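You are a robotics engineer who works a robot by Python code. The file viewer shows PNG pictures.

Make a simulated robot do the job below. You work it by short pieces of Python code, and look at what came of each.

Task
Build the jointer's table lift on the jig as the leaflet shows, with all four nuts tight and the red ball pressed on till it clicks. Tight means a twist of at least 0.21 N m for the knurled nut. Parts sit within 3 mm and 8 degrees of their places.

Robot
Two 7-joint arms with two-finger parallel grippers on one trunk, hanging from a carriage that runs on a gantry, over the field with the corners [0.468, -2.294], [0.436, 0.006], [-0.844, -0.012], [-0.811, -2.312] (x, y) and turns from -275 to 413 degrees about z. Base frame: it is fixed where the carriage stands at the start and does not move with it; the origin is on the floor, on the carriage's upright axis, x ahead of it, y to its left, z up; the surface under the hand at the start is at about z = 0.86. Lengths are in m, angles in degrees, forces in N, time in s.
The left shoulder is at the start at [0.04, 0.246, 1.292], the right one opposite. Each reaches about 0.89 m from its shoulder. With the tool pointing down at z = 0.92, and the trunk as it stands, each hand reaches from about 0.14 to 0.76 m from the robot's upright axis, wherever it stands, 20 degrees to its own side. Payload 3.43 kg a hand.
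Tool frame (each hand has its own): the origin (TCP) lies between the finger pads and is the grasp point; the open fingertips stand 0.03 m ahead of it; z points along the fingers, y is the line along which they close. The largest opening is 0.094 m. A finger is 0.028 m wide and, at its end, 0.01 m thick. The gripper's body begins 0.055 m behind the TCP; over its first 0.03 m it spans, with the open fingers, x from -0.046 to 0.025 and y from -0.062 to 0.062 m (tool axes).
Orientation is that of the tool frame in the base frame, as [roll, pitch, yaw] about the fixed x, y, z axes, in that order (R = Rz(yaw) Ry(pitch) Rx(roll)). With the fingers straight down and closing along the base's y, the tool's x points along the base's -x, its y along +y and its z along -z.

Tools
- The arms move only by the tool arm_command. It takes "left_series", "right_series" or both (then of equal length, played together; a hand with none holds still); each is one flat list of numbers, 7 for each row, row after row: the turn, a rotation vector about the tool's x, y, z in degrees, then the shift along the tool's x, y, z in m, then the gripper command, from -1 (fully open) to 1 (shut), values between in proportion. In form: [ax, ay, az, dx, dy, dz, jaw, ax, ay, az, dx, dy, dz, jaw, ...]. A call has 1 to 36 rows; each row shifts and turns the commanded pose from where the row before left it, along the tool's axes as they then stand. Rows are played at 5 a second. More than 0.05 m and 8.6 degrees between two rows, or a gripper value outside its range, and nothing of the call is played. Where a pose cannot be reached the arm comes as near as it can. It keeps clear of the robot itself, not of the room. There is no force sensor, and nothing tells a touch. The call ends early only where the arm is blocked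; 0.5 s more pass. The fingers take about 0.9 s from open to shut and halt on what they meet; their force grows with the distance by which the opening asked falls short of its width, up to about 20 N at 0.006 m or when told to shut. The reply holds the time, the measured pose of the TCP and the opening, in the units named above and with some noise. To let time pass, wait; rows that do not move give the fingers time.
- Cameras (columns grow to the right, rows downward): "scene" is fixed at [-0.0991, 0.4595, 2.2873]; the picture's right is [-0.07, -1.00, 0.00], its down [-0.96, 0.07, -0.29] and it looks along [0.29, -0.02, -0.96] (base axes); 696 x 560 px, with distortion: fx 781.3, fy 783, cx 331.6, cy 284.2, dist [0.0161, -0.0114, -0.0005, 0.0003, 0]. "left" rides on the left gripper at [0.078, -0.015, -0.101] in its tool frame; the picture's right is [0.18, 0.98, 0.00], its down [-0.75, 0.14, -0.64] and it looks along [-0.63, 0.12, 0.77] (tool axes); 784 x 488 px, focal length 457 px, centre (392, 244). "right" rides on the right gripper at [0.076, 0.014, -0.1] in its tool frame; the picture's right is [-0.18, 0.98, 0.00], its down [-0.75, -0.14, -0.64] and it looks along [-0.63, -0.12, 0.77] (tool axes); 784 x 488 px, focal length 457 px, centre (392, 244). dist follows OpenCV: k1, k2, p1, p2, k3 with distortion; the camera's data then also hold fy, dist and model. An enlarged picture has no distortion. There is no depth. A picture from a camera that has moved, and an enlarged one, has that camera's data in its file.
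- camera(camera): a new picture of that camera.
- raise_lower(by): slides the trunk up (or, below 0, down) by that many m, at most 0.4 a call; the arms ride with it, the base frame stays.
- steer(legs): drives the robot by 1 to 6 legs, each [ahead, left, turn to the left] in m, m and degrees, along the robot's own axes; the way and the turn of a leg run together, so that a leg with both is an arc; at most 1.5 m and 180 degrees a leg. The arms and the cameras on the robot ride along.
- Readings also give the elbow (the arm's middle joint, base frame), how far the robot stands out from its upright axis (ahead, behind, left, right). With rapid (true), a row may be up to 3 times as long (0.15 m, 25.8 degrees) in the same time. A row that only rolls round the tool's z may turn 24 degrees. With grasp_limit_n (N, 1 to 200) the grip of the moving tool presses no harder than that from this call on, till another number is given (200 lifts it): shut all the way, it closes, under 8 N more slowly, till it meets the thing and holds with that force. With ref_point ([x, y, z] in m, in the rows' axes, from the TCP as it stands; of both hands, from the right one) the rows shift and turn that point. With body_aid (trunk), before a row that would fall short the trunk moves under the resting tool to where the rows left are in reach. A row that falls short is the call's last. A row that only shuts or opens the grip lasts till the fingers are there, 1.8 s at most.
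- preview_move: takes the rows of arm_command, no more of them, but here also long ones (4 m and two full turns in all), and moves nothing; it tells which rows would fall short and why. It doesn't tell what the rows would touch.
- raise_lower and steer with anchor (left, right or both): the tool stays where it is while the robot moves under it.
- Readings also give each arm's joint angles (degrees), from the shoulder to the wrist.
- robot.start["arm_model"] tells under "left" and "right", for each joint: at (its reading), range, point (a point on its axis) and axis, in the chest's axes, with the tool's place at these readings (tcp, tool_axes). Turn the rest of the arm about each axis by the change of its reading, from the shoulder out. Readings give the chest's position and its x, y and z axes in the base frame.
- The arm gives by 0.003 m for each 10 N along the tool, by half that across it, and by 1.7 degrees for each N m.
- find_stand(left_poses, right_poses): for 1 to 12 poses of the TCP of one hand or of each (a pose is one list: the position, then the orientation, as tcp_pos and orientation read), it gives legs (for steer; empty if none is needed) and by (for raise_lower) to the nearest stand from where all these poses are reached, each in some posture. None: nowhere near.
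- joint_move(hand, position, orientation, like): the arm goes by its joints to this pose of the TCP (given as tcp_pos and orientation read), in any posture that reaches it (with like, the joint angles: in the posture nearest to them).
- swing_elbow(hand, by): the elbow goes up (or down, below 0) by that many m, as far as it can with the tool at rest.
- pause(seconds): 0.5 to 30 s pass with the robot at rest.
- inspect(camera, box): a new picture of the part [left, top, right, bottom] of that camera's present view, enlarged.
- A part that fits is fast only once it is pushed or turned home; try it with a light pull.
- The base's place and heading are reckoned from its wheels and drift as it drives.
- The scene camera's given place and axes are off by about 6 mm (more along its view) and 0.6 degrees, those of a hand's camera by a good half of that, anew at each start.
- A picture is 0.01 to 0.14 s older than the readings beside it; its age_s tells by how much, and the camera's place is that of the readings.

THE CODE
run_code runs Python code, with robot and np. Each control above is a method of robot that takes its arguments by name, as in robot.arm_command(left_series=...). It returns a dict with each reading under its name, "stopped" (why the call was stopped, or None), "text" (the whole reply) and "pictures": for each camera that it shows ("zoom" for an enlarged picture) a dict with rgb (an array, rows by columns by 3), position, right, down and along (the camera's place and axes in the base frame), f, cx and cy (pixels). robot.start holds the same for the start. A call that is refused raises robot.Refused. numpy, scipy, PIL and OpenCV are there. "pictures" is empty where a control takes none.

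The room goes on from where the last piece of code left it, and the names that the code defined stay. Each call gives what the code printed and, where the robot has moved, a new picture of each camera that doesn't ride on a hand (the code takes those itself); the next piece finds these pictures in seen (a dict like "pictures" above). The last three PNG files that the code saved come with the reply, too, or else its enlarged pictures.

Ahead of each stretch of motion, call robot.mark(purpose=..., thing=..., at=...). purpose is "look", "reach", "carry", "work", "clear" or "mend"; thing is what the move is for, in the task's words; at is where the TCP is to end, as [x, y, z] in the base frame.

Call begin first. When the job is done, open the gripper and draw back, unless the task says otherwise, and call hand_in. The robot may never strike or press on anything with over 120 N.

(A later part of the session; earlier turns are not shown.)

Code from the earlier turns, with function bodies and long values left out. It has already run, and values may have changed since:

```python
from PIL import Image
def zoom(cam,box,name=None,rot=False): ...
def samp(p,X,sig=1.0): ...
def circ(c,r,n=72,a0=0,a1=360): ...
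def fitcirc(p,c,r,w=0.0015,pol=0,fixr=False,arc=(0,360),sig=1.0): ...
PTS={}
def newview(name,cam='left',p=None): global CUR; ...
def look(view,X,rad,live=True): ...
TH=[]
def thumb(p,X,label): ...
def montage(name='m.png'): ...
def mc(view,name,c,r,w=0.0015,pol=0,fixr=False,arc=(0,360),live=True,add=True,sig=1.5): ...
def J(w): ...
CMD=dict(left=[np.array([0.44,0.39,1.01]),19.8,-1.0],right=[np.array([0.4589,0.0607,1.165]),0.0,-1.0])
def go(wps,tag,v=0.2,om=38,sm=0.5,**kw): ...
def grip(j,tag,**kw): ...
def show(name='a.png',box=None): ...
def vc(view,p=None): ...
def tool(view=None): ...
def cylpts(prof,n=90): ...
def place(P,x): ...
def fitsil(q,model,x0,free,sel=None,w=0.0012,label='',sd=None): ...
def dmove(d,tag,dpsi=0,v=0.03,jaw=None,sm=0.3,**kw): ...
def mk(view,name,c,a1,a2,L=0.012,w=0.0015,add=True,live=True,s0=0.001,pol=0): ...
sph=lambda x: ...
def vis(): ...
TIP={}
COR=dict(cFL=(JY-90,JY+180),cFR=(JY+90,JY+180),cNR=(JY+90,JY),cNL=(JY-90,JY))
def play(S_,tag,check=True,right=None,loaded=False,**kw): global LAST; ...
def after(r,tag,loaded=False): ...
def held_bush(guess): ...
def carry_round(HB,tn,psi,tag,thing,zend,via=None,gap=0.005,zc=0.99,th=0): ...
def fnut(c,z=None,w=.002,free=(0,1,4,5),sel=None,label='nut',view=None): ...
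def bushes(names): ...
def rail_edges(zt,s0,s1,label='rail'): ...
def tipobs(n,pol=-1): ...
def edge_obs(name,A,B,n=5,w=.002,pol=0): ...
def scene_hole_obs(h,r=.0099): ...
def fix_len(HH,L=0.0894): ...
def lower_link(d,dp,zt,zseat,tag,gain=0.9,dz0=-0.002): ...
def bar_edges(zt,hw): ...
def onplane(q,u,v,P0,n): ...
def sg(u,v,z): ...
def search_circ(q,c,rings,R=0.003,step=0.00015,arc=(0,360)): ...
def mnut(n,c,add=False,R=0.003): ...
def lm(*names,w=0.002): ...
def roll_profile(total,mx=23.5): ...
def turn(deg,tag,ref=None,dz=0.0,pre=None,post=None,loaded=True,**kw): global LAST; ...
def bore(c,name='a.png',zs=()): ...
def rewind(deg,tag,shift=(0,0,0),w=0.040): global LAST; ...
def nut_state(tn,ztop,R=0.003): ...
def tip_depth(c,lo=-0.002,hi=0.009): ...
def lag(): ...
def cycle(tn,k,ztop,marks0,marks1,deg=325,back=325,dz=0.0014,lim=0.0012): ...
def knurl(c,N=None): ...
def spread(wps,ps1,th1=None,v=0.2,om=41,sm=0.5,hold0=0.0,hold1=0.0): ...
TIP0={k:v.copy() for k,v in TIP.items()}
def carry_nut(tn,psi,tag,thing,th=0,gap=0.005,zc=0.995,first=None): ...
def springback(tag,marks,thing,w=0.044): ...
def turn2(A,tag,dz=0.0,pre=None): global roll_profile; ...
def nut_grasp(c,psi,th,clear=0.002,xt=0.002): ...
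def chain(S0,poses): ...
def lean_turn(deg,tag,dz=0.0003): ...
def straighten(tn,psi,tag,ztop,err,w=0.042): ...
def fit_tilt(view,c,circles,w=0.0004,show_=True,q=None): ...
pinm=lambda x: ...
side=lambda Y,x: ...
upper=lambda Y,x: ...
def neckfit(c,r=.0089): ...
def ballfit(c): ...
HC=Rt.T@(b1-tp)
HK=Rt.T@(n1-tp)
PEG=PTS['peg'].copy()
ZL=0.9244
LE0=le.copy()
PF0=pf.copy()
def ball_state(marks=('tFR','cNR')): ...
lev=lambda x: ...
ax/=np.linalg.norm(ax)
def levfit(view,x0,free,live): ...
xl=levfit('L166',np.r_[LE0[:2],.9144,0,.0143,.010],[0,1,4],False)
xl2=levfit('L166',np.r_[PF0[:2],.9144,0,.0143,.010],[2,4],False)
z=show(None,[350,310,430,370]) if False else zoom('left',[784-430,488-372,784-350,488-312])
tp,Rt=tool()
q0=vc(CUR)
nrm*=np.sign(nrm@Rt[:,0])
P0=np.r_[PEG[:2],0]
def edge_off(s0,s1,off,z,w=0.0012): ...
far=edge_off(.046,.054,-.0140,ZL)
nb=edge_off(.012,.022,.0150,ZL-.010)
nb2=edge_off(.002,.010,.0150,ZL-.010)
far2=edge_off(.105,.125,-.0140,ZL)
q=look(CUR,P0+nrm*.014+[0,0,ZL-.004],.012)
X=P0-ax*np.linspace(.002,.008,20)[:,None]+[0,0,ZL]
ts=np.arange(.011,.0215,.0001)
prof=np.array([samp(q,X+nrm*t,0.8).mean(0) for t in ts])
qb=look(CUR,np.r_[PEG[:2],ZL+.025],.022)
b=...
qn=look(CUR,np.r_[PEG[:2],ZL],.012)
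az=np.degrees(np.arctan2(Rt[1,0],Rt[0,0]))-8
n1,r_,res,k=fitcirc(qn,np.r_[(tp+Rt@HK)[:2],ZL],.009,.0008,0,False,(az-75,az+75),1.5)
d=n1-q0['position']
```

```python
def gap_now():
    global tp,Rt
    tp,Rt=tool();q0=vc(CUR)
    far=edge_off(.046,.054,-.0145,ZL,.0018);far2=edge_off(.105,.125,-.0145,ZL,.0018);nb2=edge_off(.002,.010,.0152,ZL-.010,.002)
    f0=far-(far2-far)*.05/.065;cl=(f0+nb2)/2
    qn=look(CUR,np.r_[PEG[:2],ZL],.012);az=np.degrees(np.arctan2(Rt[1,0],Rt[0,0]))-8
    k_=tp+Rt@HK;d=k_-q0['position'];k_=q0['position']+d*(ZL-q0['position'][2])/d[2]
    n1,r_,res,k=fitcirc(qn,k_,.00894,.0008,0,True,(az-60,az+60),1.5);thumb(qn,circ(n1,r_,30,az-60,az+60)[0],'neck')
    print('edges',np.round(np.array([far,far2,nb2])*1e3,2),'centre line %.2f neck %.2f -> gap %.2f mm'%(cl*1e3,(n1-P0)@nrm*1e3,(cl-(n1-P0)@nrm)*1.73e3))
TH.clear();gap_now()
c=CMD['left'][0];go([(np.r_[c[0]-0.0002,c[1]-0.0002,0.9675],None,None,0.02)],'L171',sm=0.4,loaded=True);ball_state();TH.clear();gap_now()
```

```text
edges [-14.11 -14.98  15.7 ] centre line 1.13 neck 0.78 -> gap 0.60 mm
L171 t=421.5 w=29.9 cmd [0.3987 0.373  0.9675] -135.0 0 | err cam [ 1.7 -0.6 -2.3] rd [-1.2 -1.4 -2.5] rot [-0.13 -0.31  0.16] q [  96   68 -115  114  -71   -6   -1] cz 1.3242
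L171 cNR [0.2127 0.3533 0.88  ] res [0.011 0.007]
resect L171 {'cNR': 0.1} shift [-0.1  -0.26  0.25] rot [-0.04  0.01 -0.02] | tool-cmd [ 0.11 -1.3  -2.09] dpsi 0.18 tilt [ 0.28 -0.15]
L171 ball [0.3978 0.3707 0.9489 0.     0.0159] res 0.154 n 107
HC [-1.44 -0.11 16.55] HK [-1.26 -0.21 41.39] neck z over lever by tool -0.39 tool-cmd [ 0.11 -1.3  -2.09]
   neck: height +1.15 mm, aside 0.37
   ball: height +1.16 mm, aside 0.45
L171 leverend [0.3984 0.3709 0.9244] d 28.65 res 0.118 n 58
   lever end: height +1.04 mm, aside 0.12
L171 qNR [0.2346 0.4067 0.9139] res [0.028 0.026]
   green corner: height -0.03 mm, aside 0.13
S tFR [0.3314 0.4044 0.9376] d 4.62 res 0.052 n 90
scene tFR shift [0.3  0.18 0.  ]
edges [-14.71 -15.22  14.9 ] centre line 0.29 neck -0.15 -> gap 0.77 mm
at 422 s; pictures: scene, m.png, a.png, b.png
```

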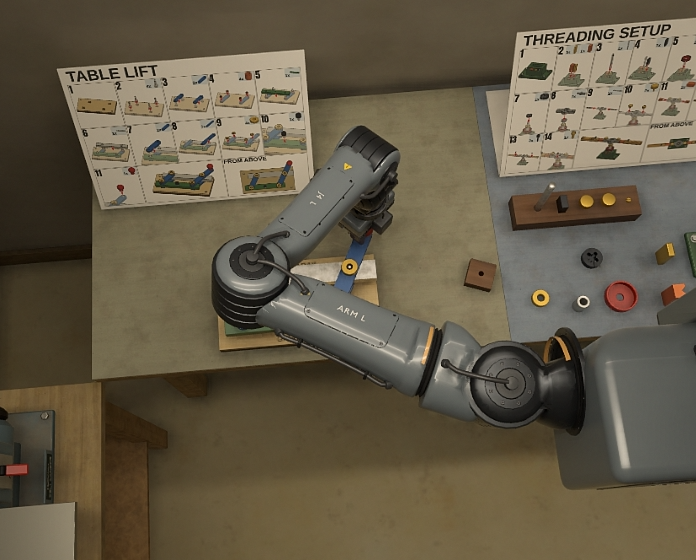

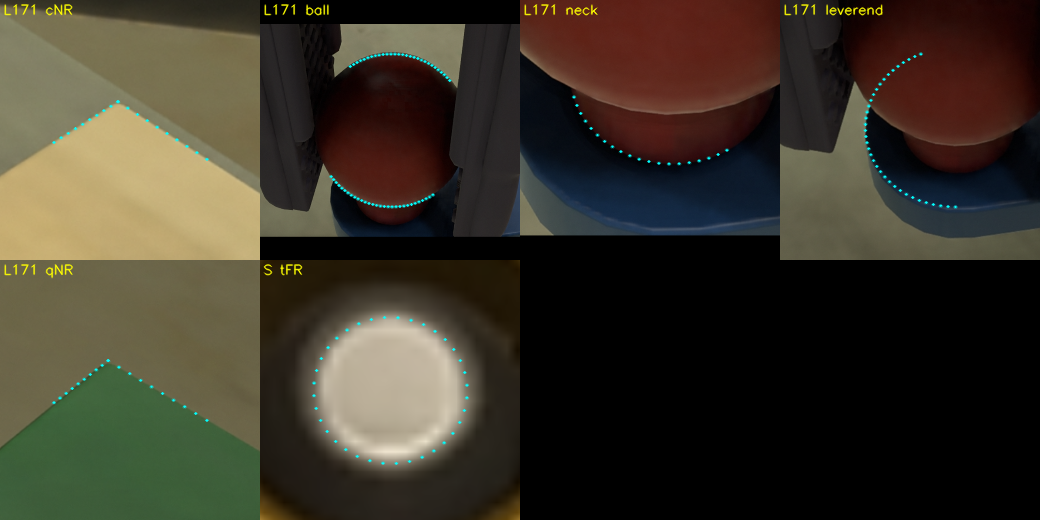

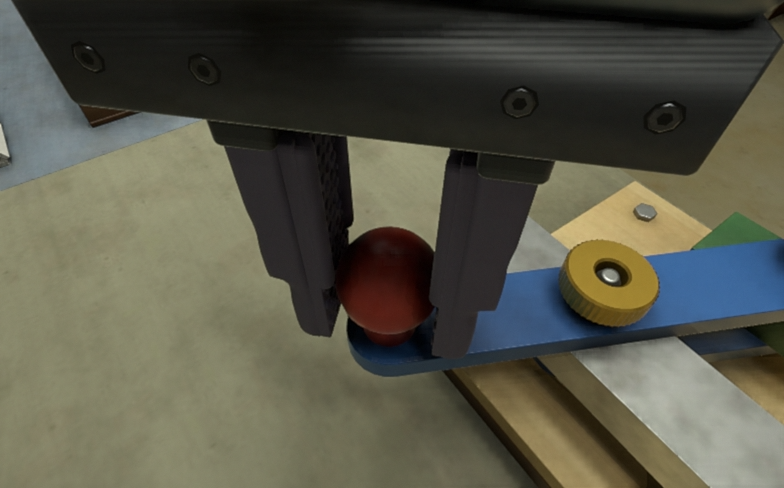

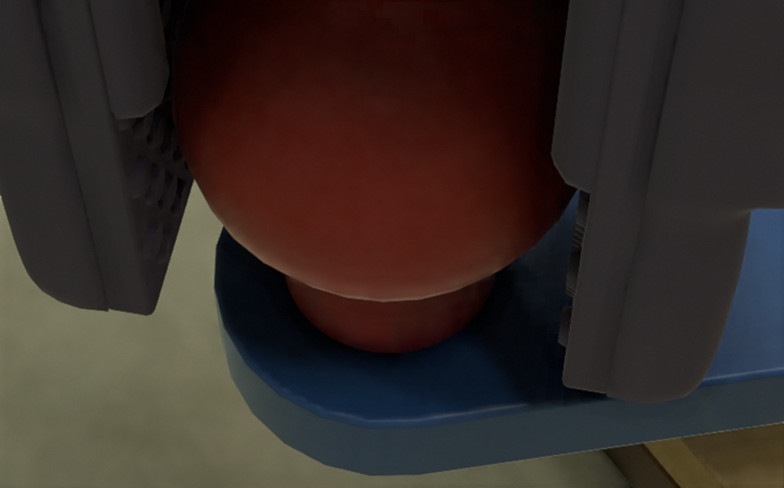

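```python
c=CMD['left'][0];robot.mark(purpose='clear',thing='red ball',at=[0.43,0.25,1.10])
grip(J(.050),'L172',loaded=True);TH.clear();lm('tFR','cNR','qNR');tp,Rt=tool();print('tool-cmd',(tp-CMD['left'][0])*1e3)
qb=look(CUR,np.r_[PEG[:2],ZL+.025],.022);b=fitsil(qb,sph,np.r_[PEG[:2],ZL+.02485,0,.016],[0,1,4],label='ball',w=.002,sel=upper)
HK=Rt.T@(np.r_[b[:2],ZL]-tp);gap_now();montage();show('b.png',[310,220,470,400])
```

```text
L172 t=422.5 w=50.0 cmd [0.3987 0.373  0.9675] -135.0 0 | err cam [1.5 0.4 1.1] rd [ 0.7 -0.2  1.9] rot [-0.08  0.2   0.2 ] q [  96   68 -115  113  -72   -5   -1] cz 1.3245
L172 tFR [-0.95  0.27  0.  ] 36
L172 cNR [0.2114 0.3531 0.88  ] res [0.016 0.011]
L172 qNR [0.2337 0.4073 0.9139] res [0.034 0.035]
resect L172 {'tFR': 0.3, 'cNR': 1.0, 'qNR': 2.0} shift [ 0.69 -0.18 -0.66] rot [-0.08  0.01 -0.09] | tool-cmd [ 1.74 -0.17  0.97] dpsi 0.27 tilt [-0.29 -0.12]
tool-cmd [ 1.7376 -0.1678  0.9726]
ball [0.3987 0.3711 0.9492 0.     0.0159] res 0.042 n 179
edges [-15.43 -14.83  15.67] centre line -0.11 neck 0.63 -> gap -1.28 mm
at 423 s; pictures: scene, m.png, b.png
```

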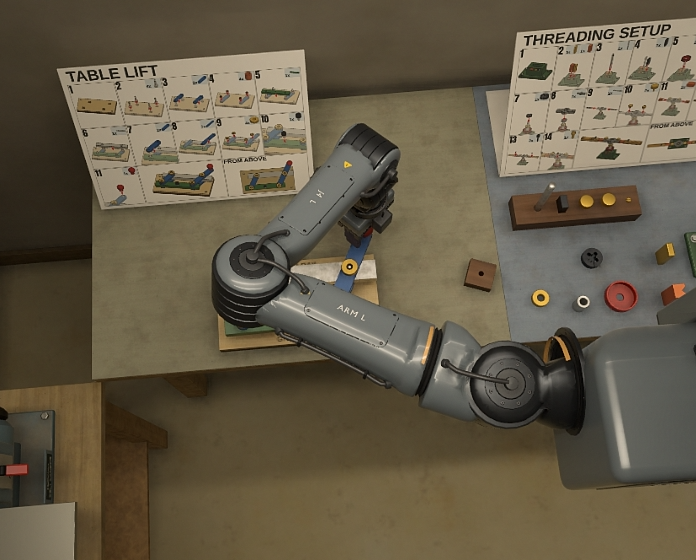

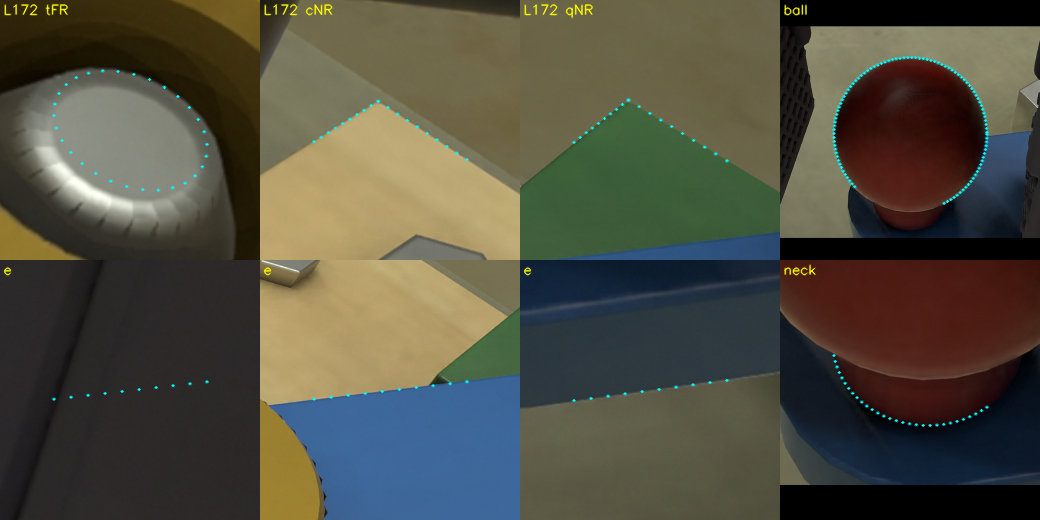

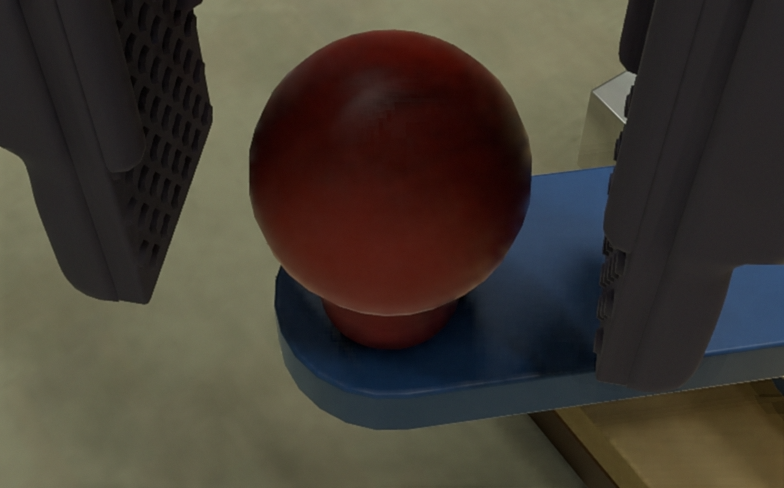

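```python
c=CMD['left'][0];pE=np.array([0.47,0.31,1.11]);robot.mark(purpose='clear',thing='table lift',at=[float(v) for v in pE])
W=spread([(c+[0,0,0.045],None,0.09),(pE,J(.07),0.14)],-180,0,hold0=1)
go(W,'L173',om=41);show('a.png');vis();zoom('scene',[200,205,400,365],'z.png')
```

```text
L173 t=425.4 w=73.2 cmd [0.47 0.31 1.11] -180.0 0 | err cam [ 1.2 -0.8  1.4] rd [-1.1  1.   2.1] rot [ 0.   -0.04  0.15] q [ 123   50 -125  108  -75   16  -36] cz 1.3259
{'pFR': [532, 315], 'pNL': [757, 272], 'pNR': [573, 248], 'pFL': [737, 345], 'cFR': [468, 349], 'cNR': [478, 206], 'tNR': [595, 204], 'tFR': [550, 274], 'uA': [383, 357], 'uB': [318, 293], 'rNR': [479, 265], 'rFR': [476, 302], 'qNR': [542, 205], 'qFR': [543, 234], 'gH': [681, 235], 'peg': [502, 349]}
at 425 s; pictures: scene, a.png, z.png
```

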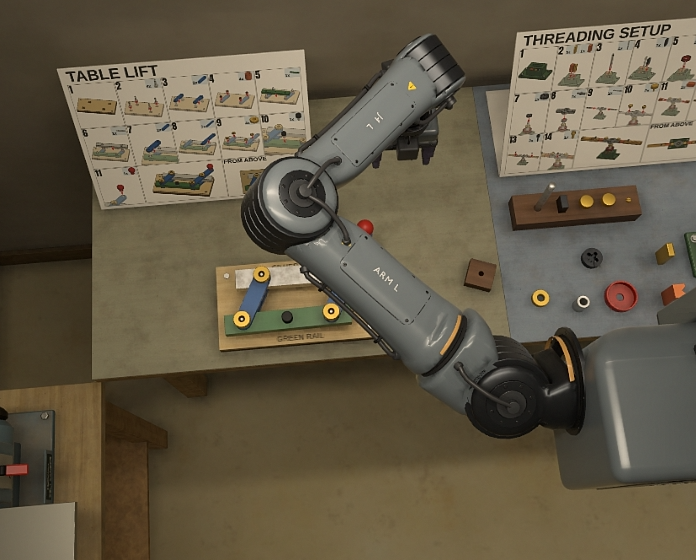

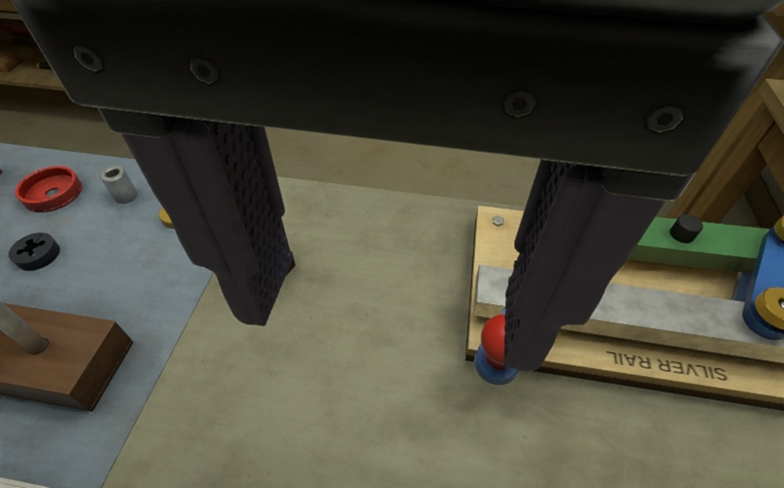

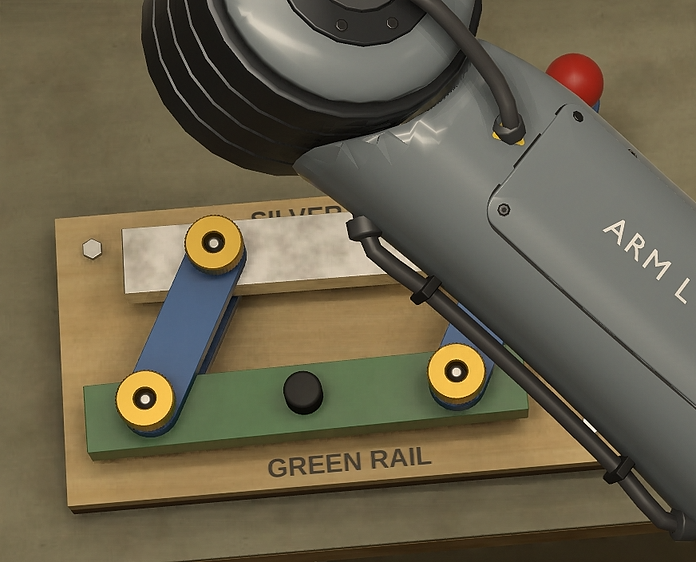

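```python
TH.clear()
for n in('tNL','tFL','tNR'):
    t=mc('S',n,TIP[n].copy(),.0022,.0012,-1,add=False);print('  moved since before the nuts',np.round((t-TIP0[n])*1e3,2))
q=look('S',PTS['gH']+[0,0,.008],.025);xp=fitsil(q,pinm,np.r_[PTS['gH'],0,.0098,.016],[0,1],label='pin');print('pin off the hole',np.round((xp[:3]-PTS['gH'])*1e3,2))
q=look('S',np.r_[PEG[:2],ZL+.025],.03);x=fitsil(q,sph,np.r_[PEG[:2],ZL+.02485,0,.0155],[0,1],label='ball',w=.002,sel=lambda Y,x:(Y-x[:3])@np.array([.7,-.7,0])>-0.002);print('ball off the peg',np.round((x[:2]-PEG[:2])*1e3,2))
for n in('cFL','cNL'):print(np.round((mk('S',n,PTS[n],*COR[n],w=.002,L=.01,add=False)-PTS[n])*1e3,2))
montage()
a=robot.start['pictures']['scene']['rgb'] if 'pictures' in robot.start else None
b=robot.camera(camera='scene')['pictures']['scene']['rgb']
Image.fromarray(np.hstack([a,b])).save('cmp.png')
```

```text
S tNL [0.2482 0.6034 0.9376] d 4.60 res 0.060 n 90
  moved since before the nuts [-0.1   0.63  0.  ]
S tFL [0.3291 0.5645 0.9376] d 4.67 res 0.070 n 90
  moved since before the nuts [-0.23  0.62  0.  ]
S tNR [0.2511 0.4434 0.9376] d 4.54 res 0.076 n 90
  moved since before the nuts [-0.1   0.49  0.  ]
pin [0.2499 0.5232 0.9139 0.     0.0098 0.016 ] res 0.069 n 44
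pin off the hole [0.64 0.72 0.  ]
ball [0.3996 0.3712 0.9492 0.     0.0155] res 0.063 n 35
ball off the peg [1.47 0.16]
S cFL [0.3675 0.655  0.88  ] res [0.11 0.09]
[-0.04  0.05  0.  ]
S cNL [0.2078 0.6527 0.88  ] res [0.05  0.081]
[0.06 0.14 0.  ]
at 425 s; pictures: m.png, cmp.png
```

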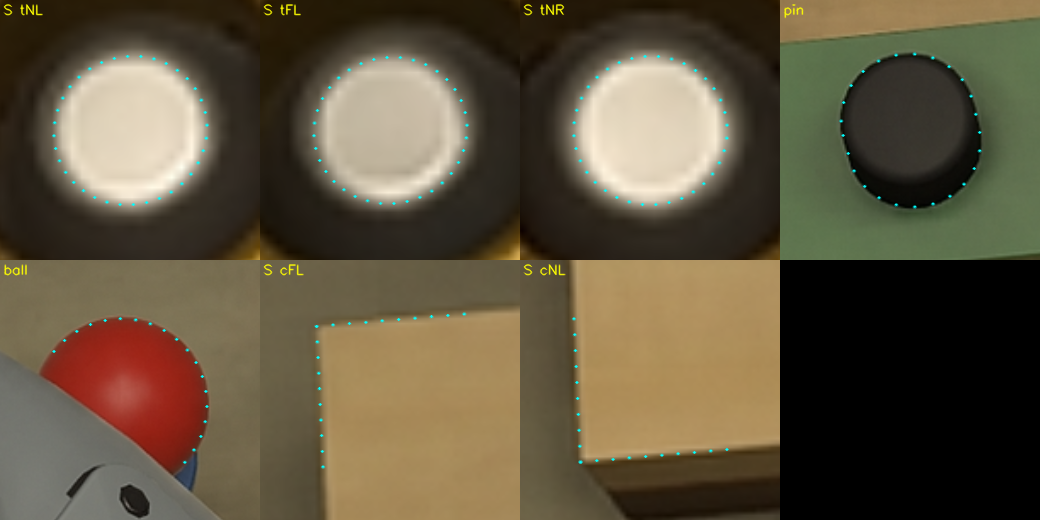

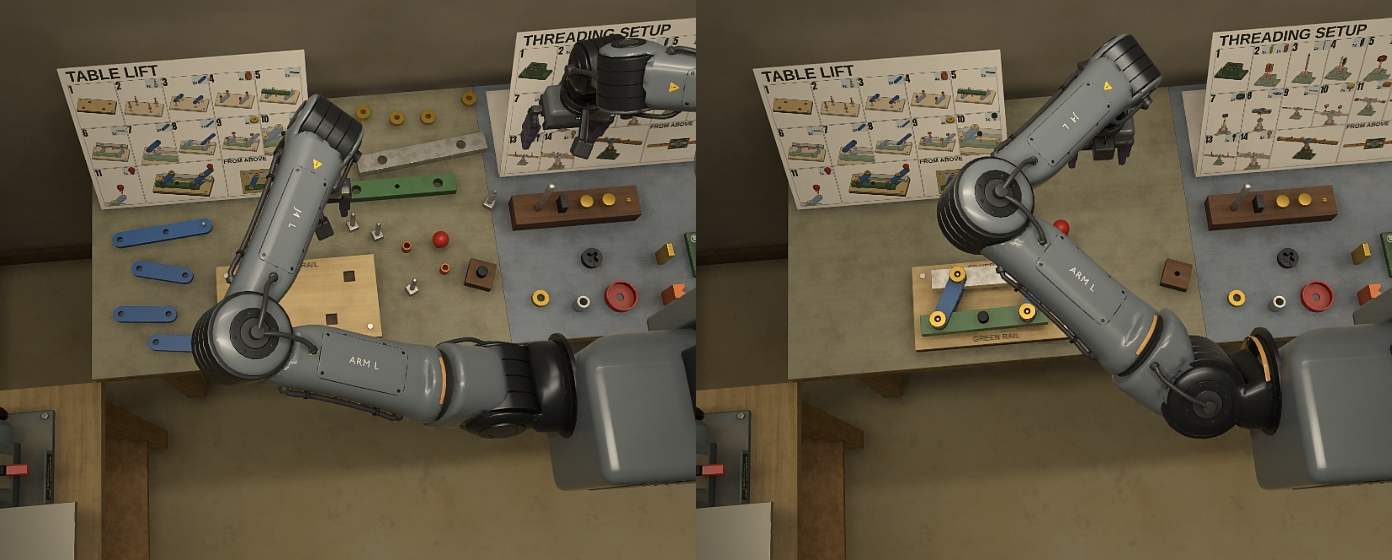

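Request:
hand_in()

```text
Handed in.
```

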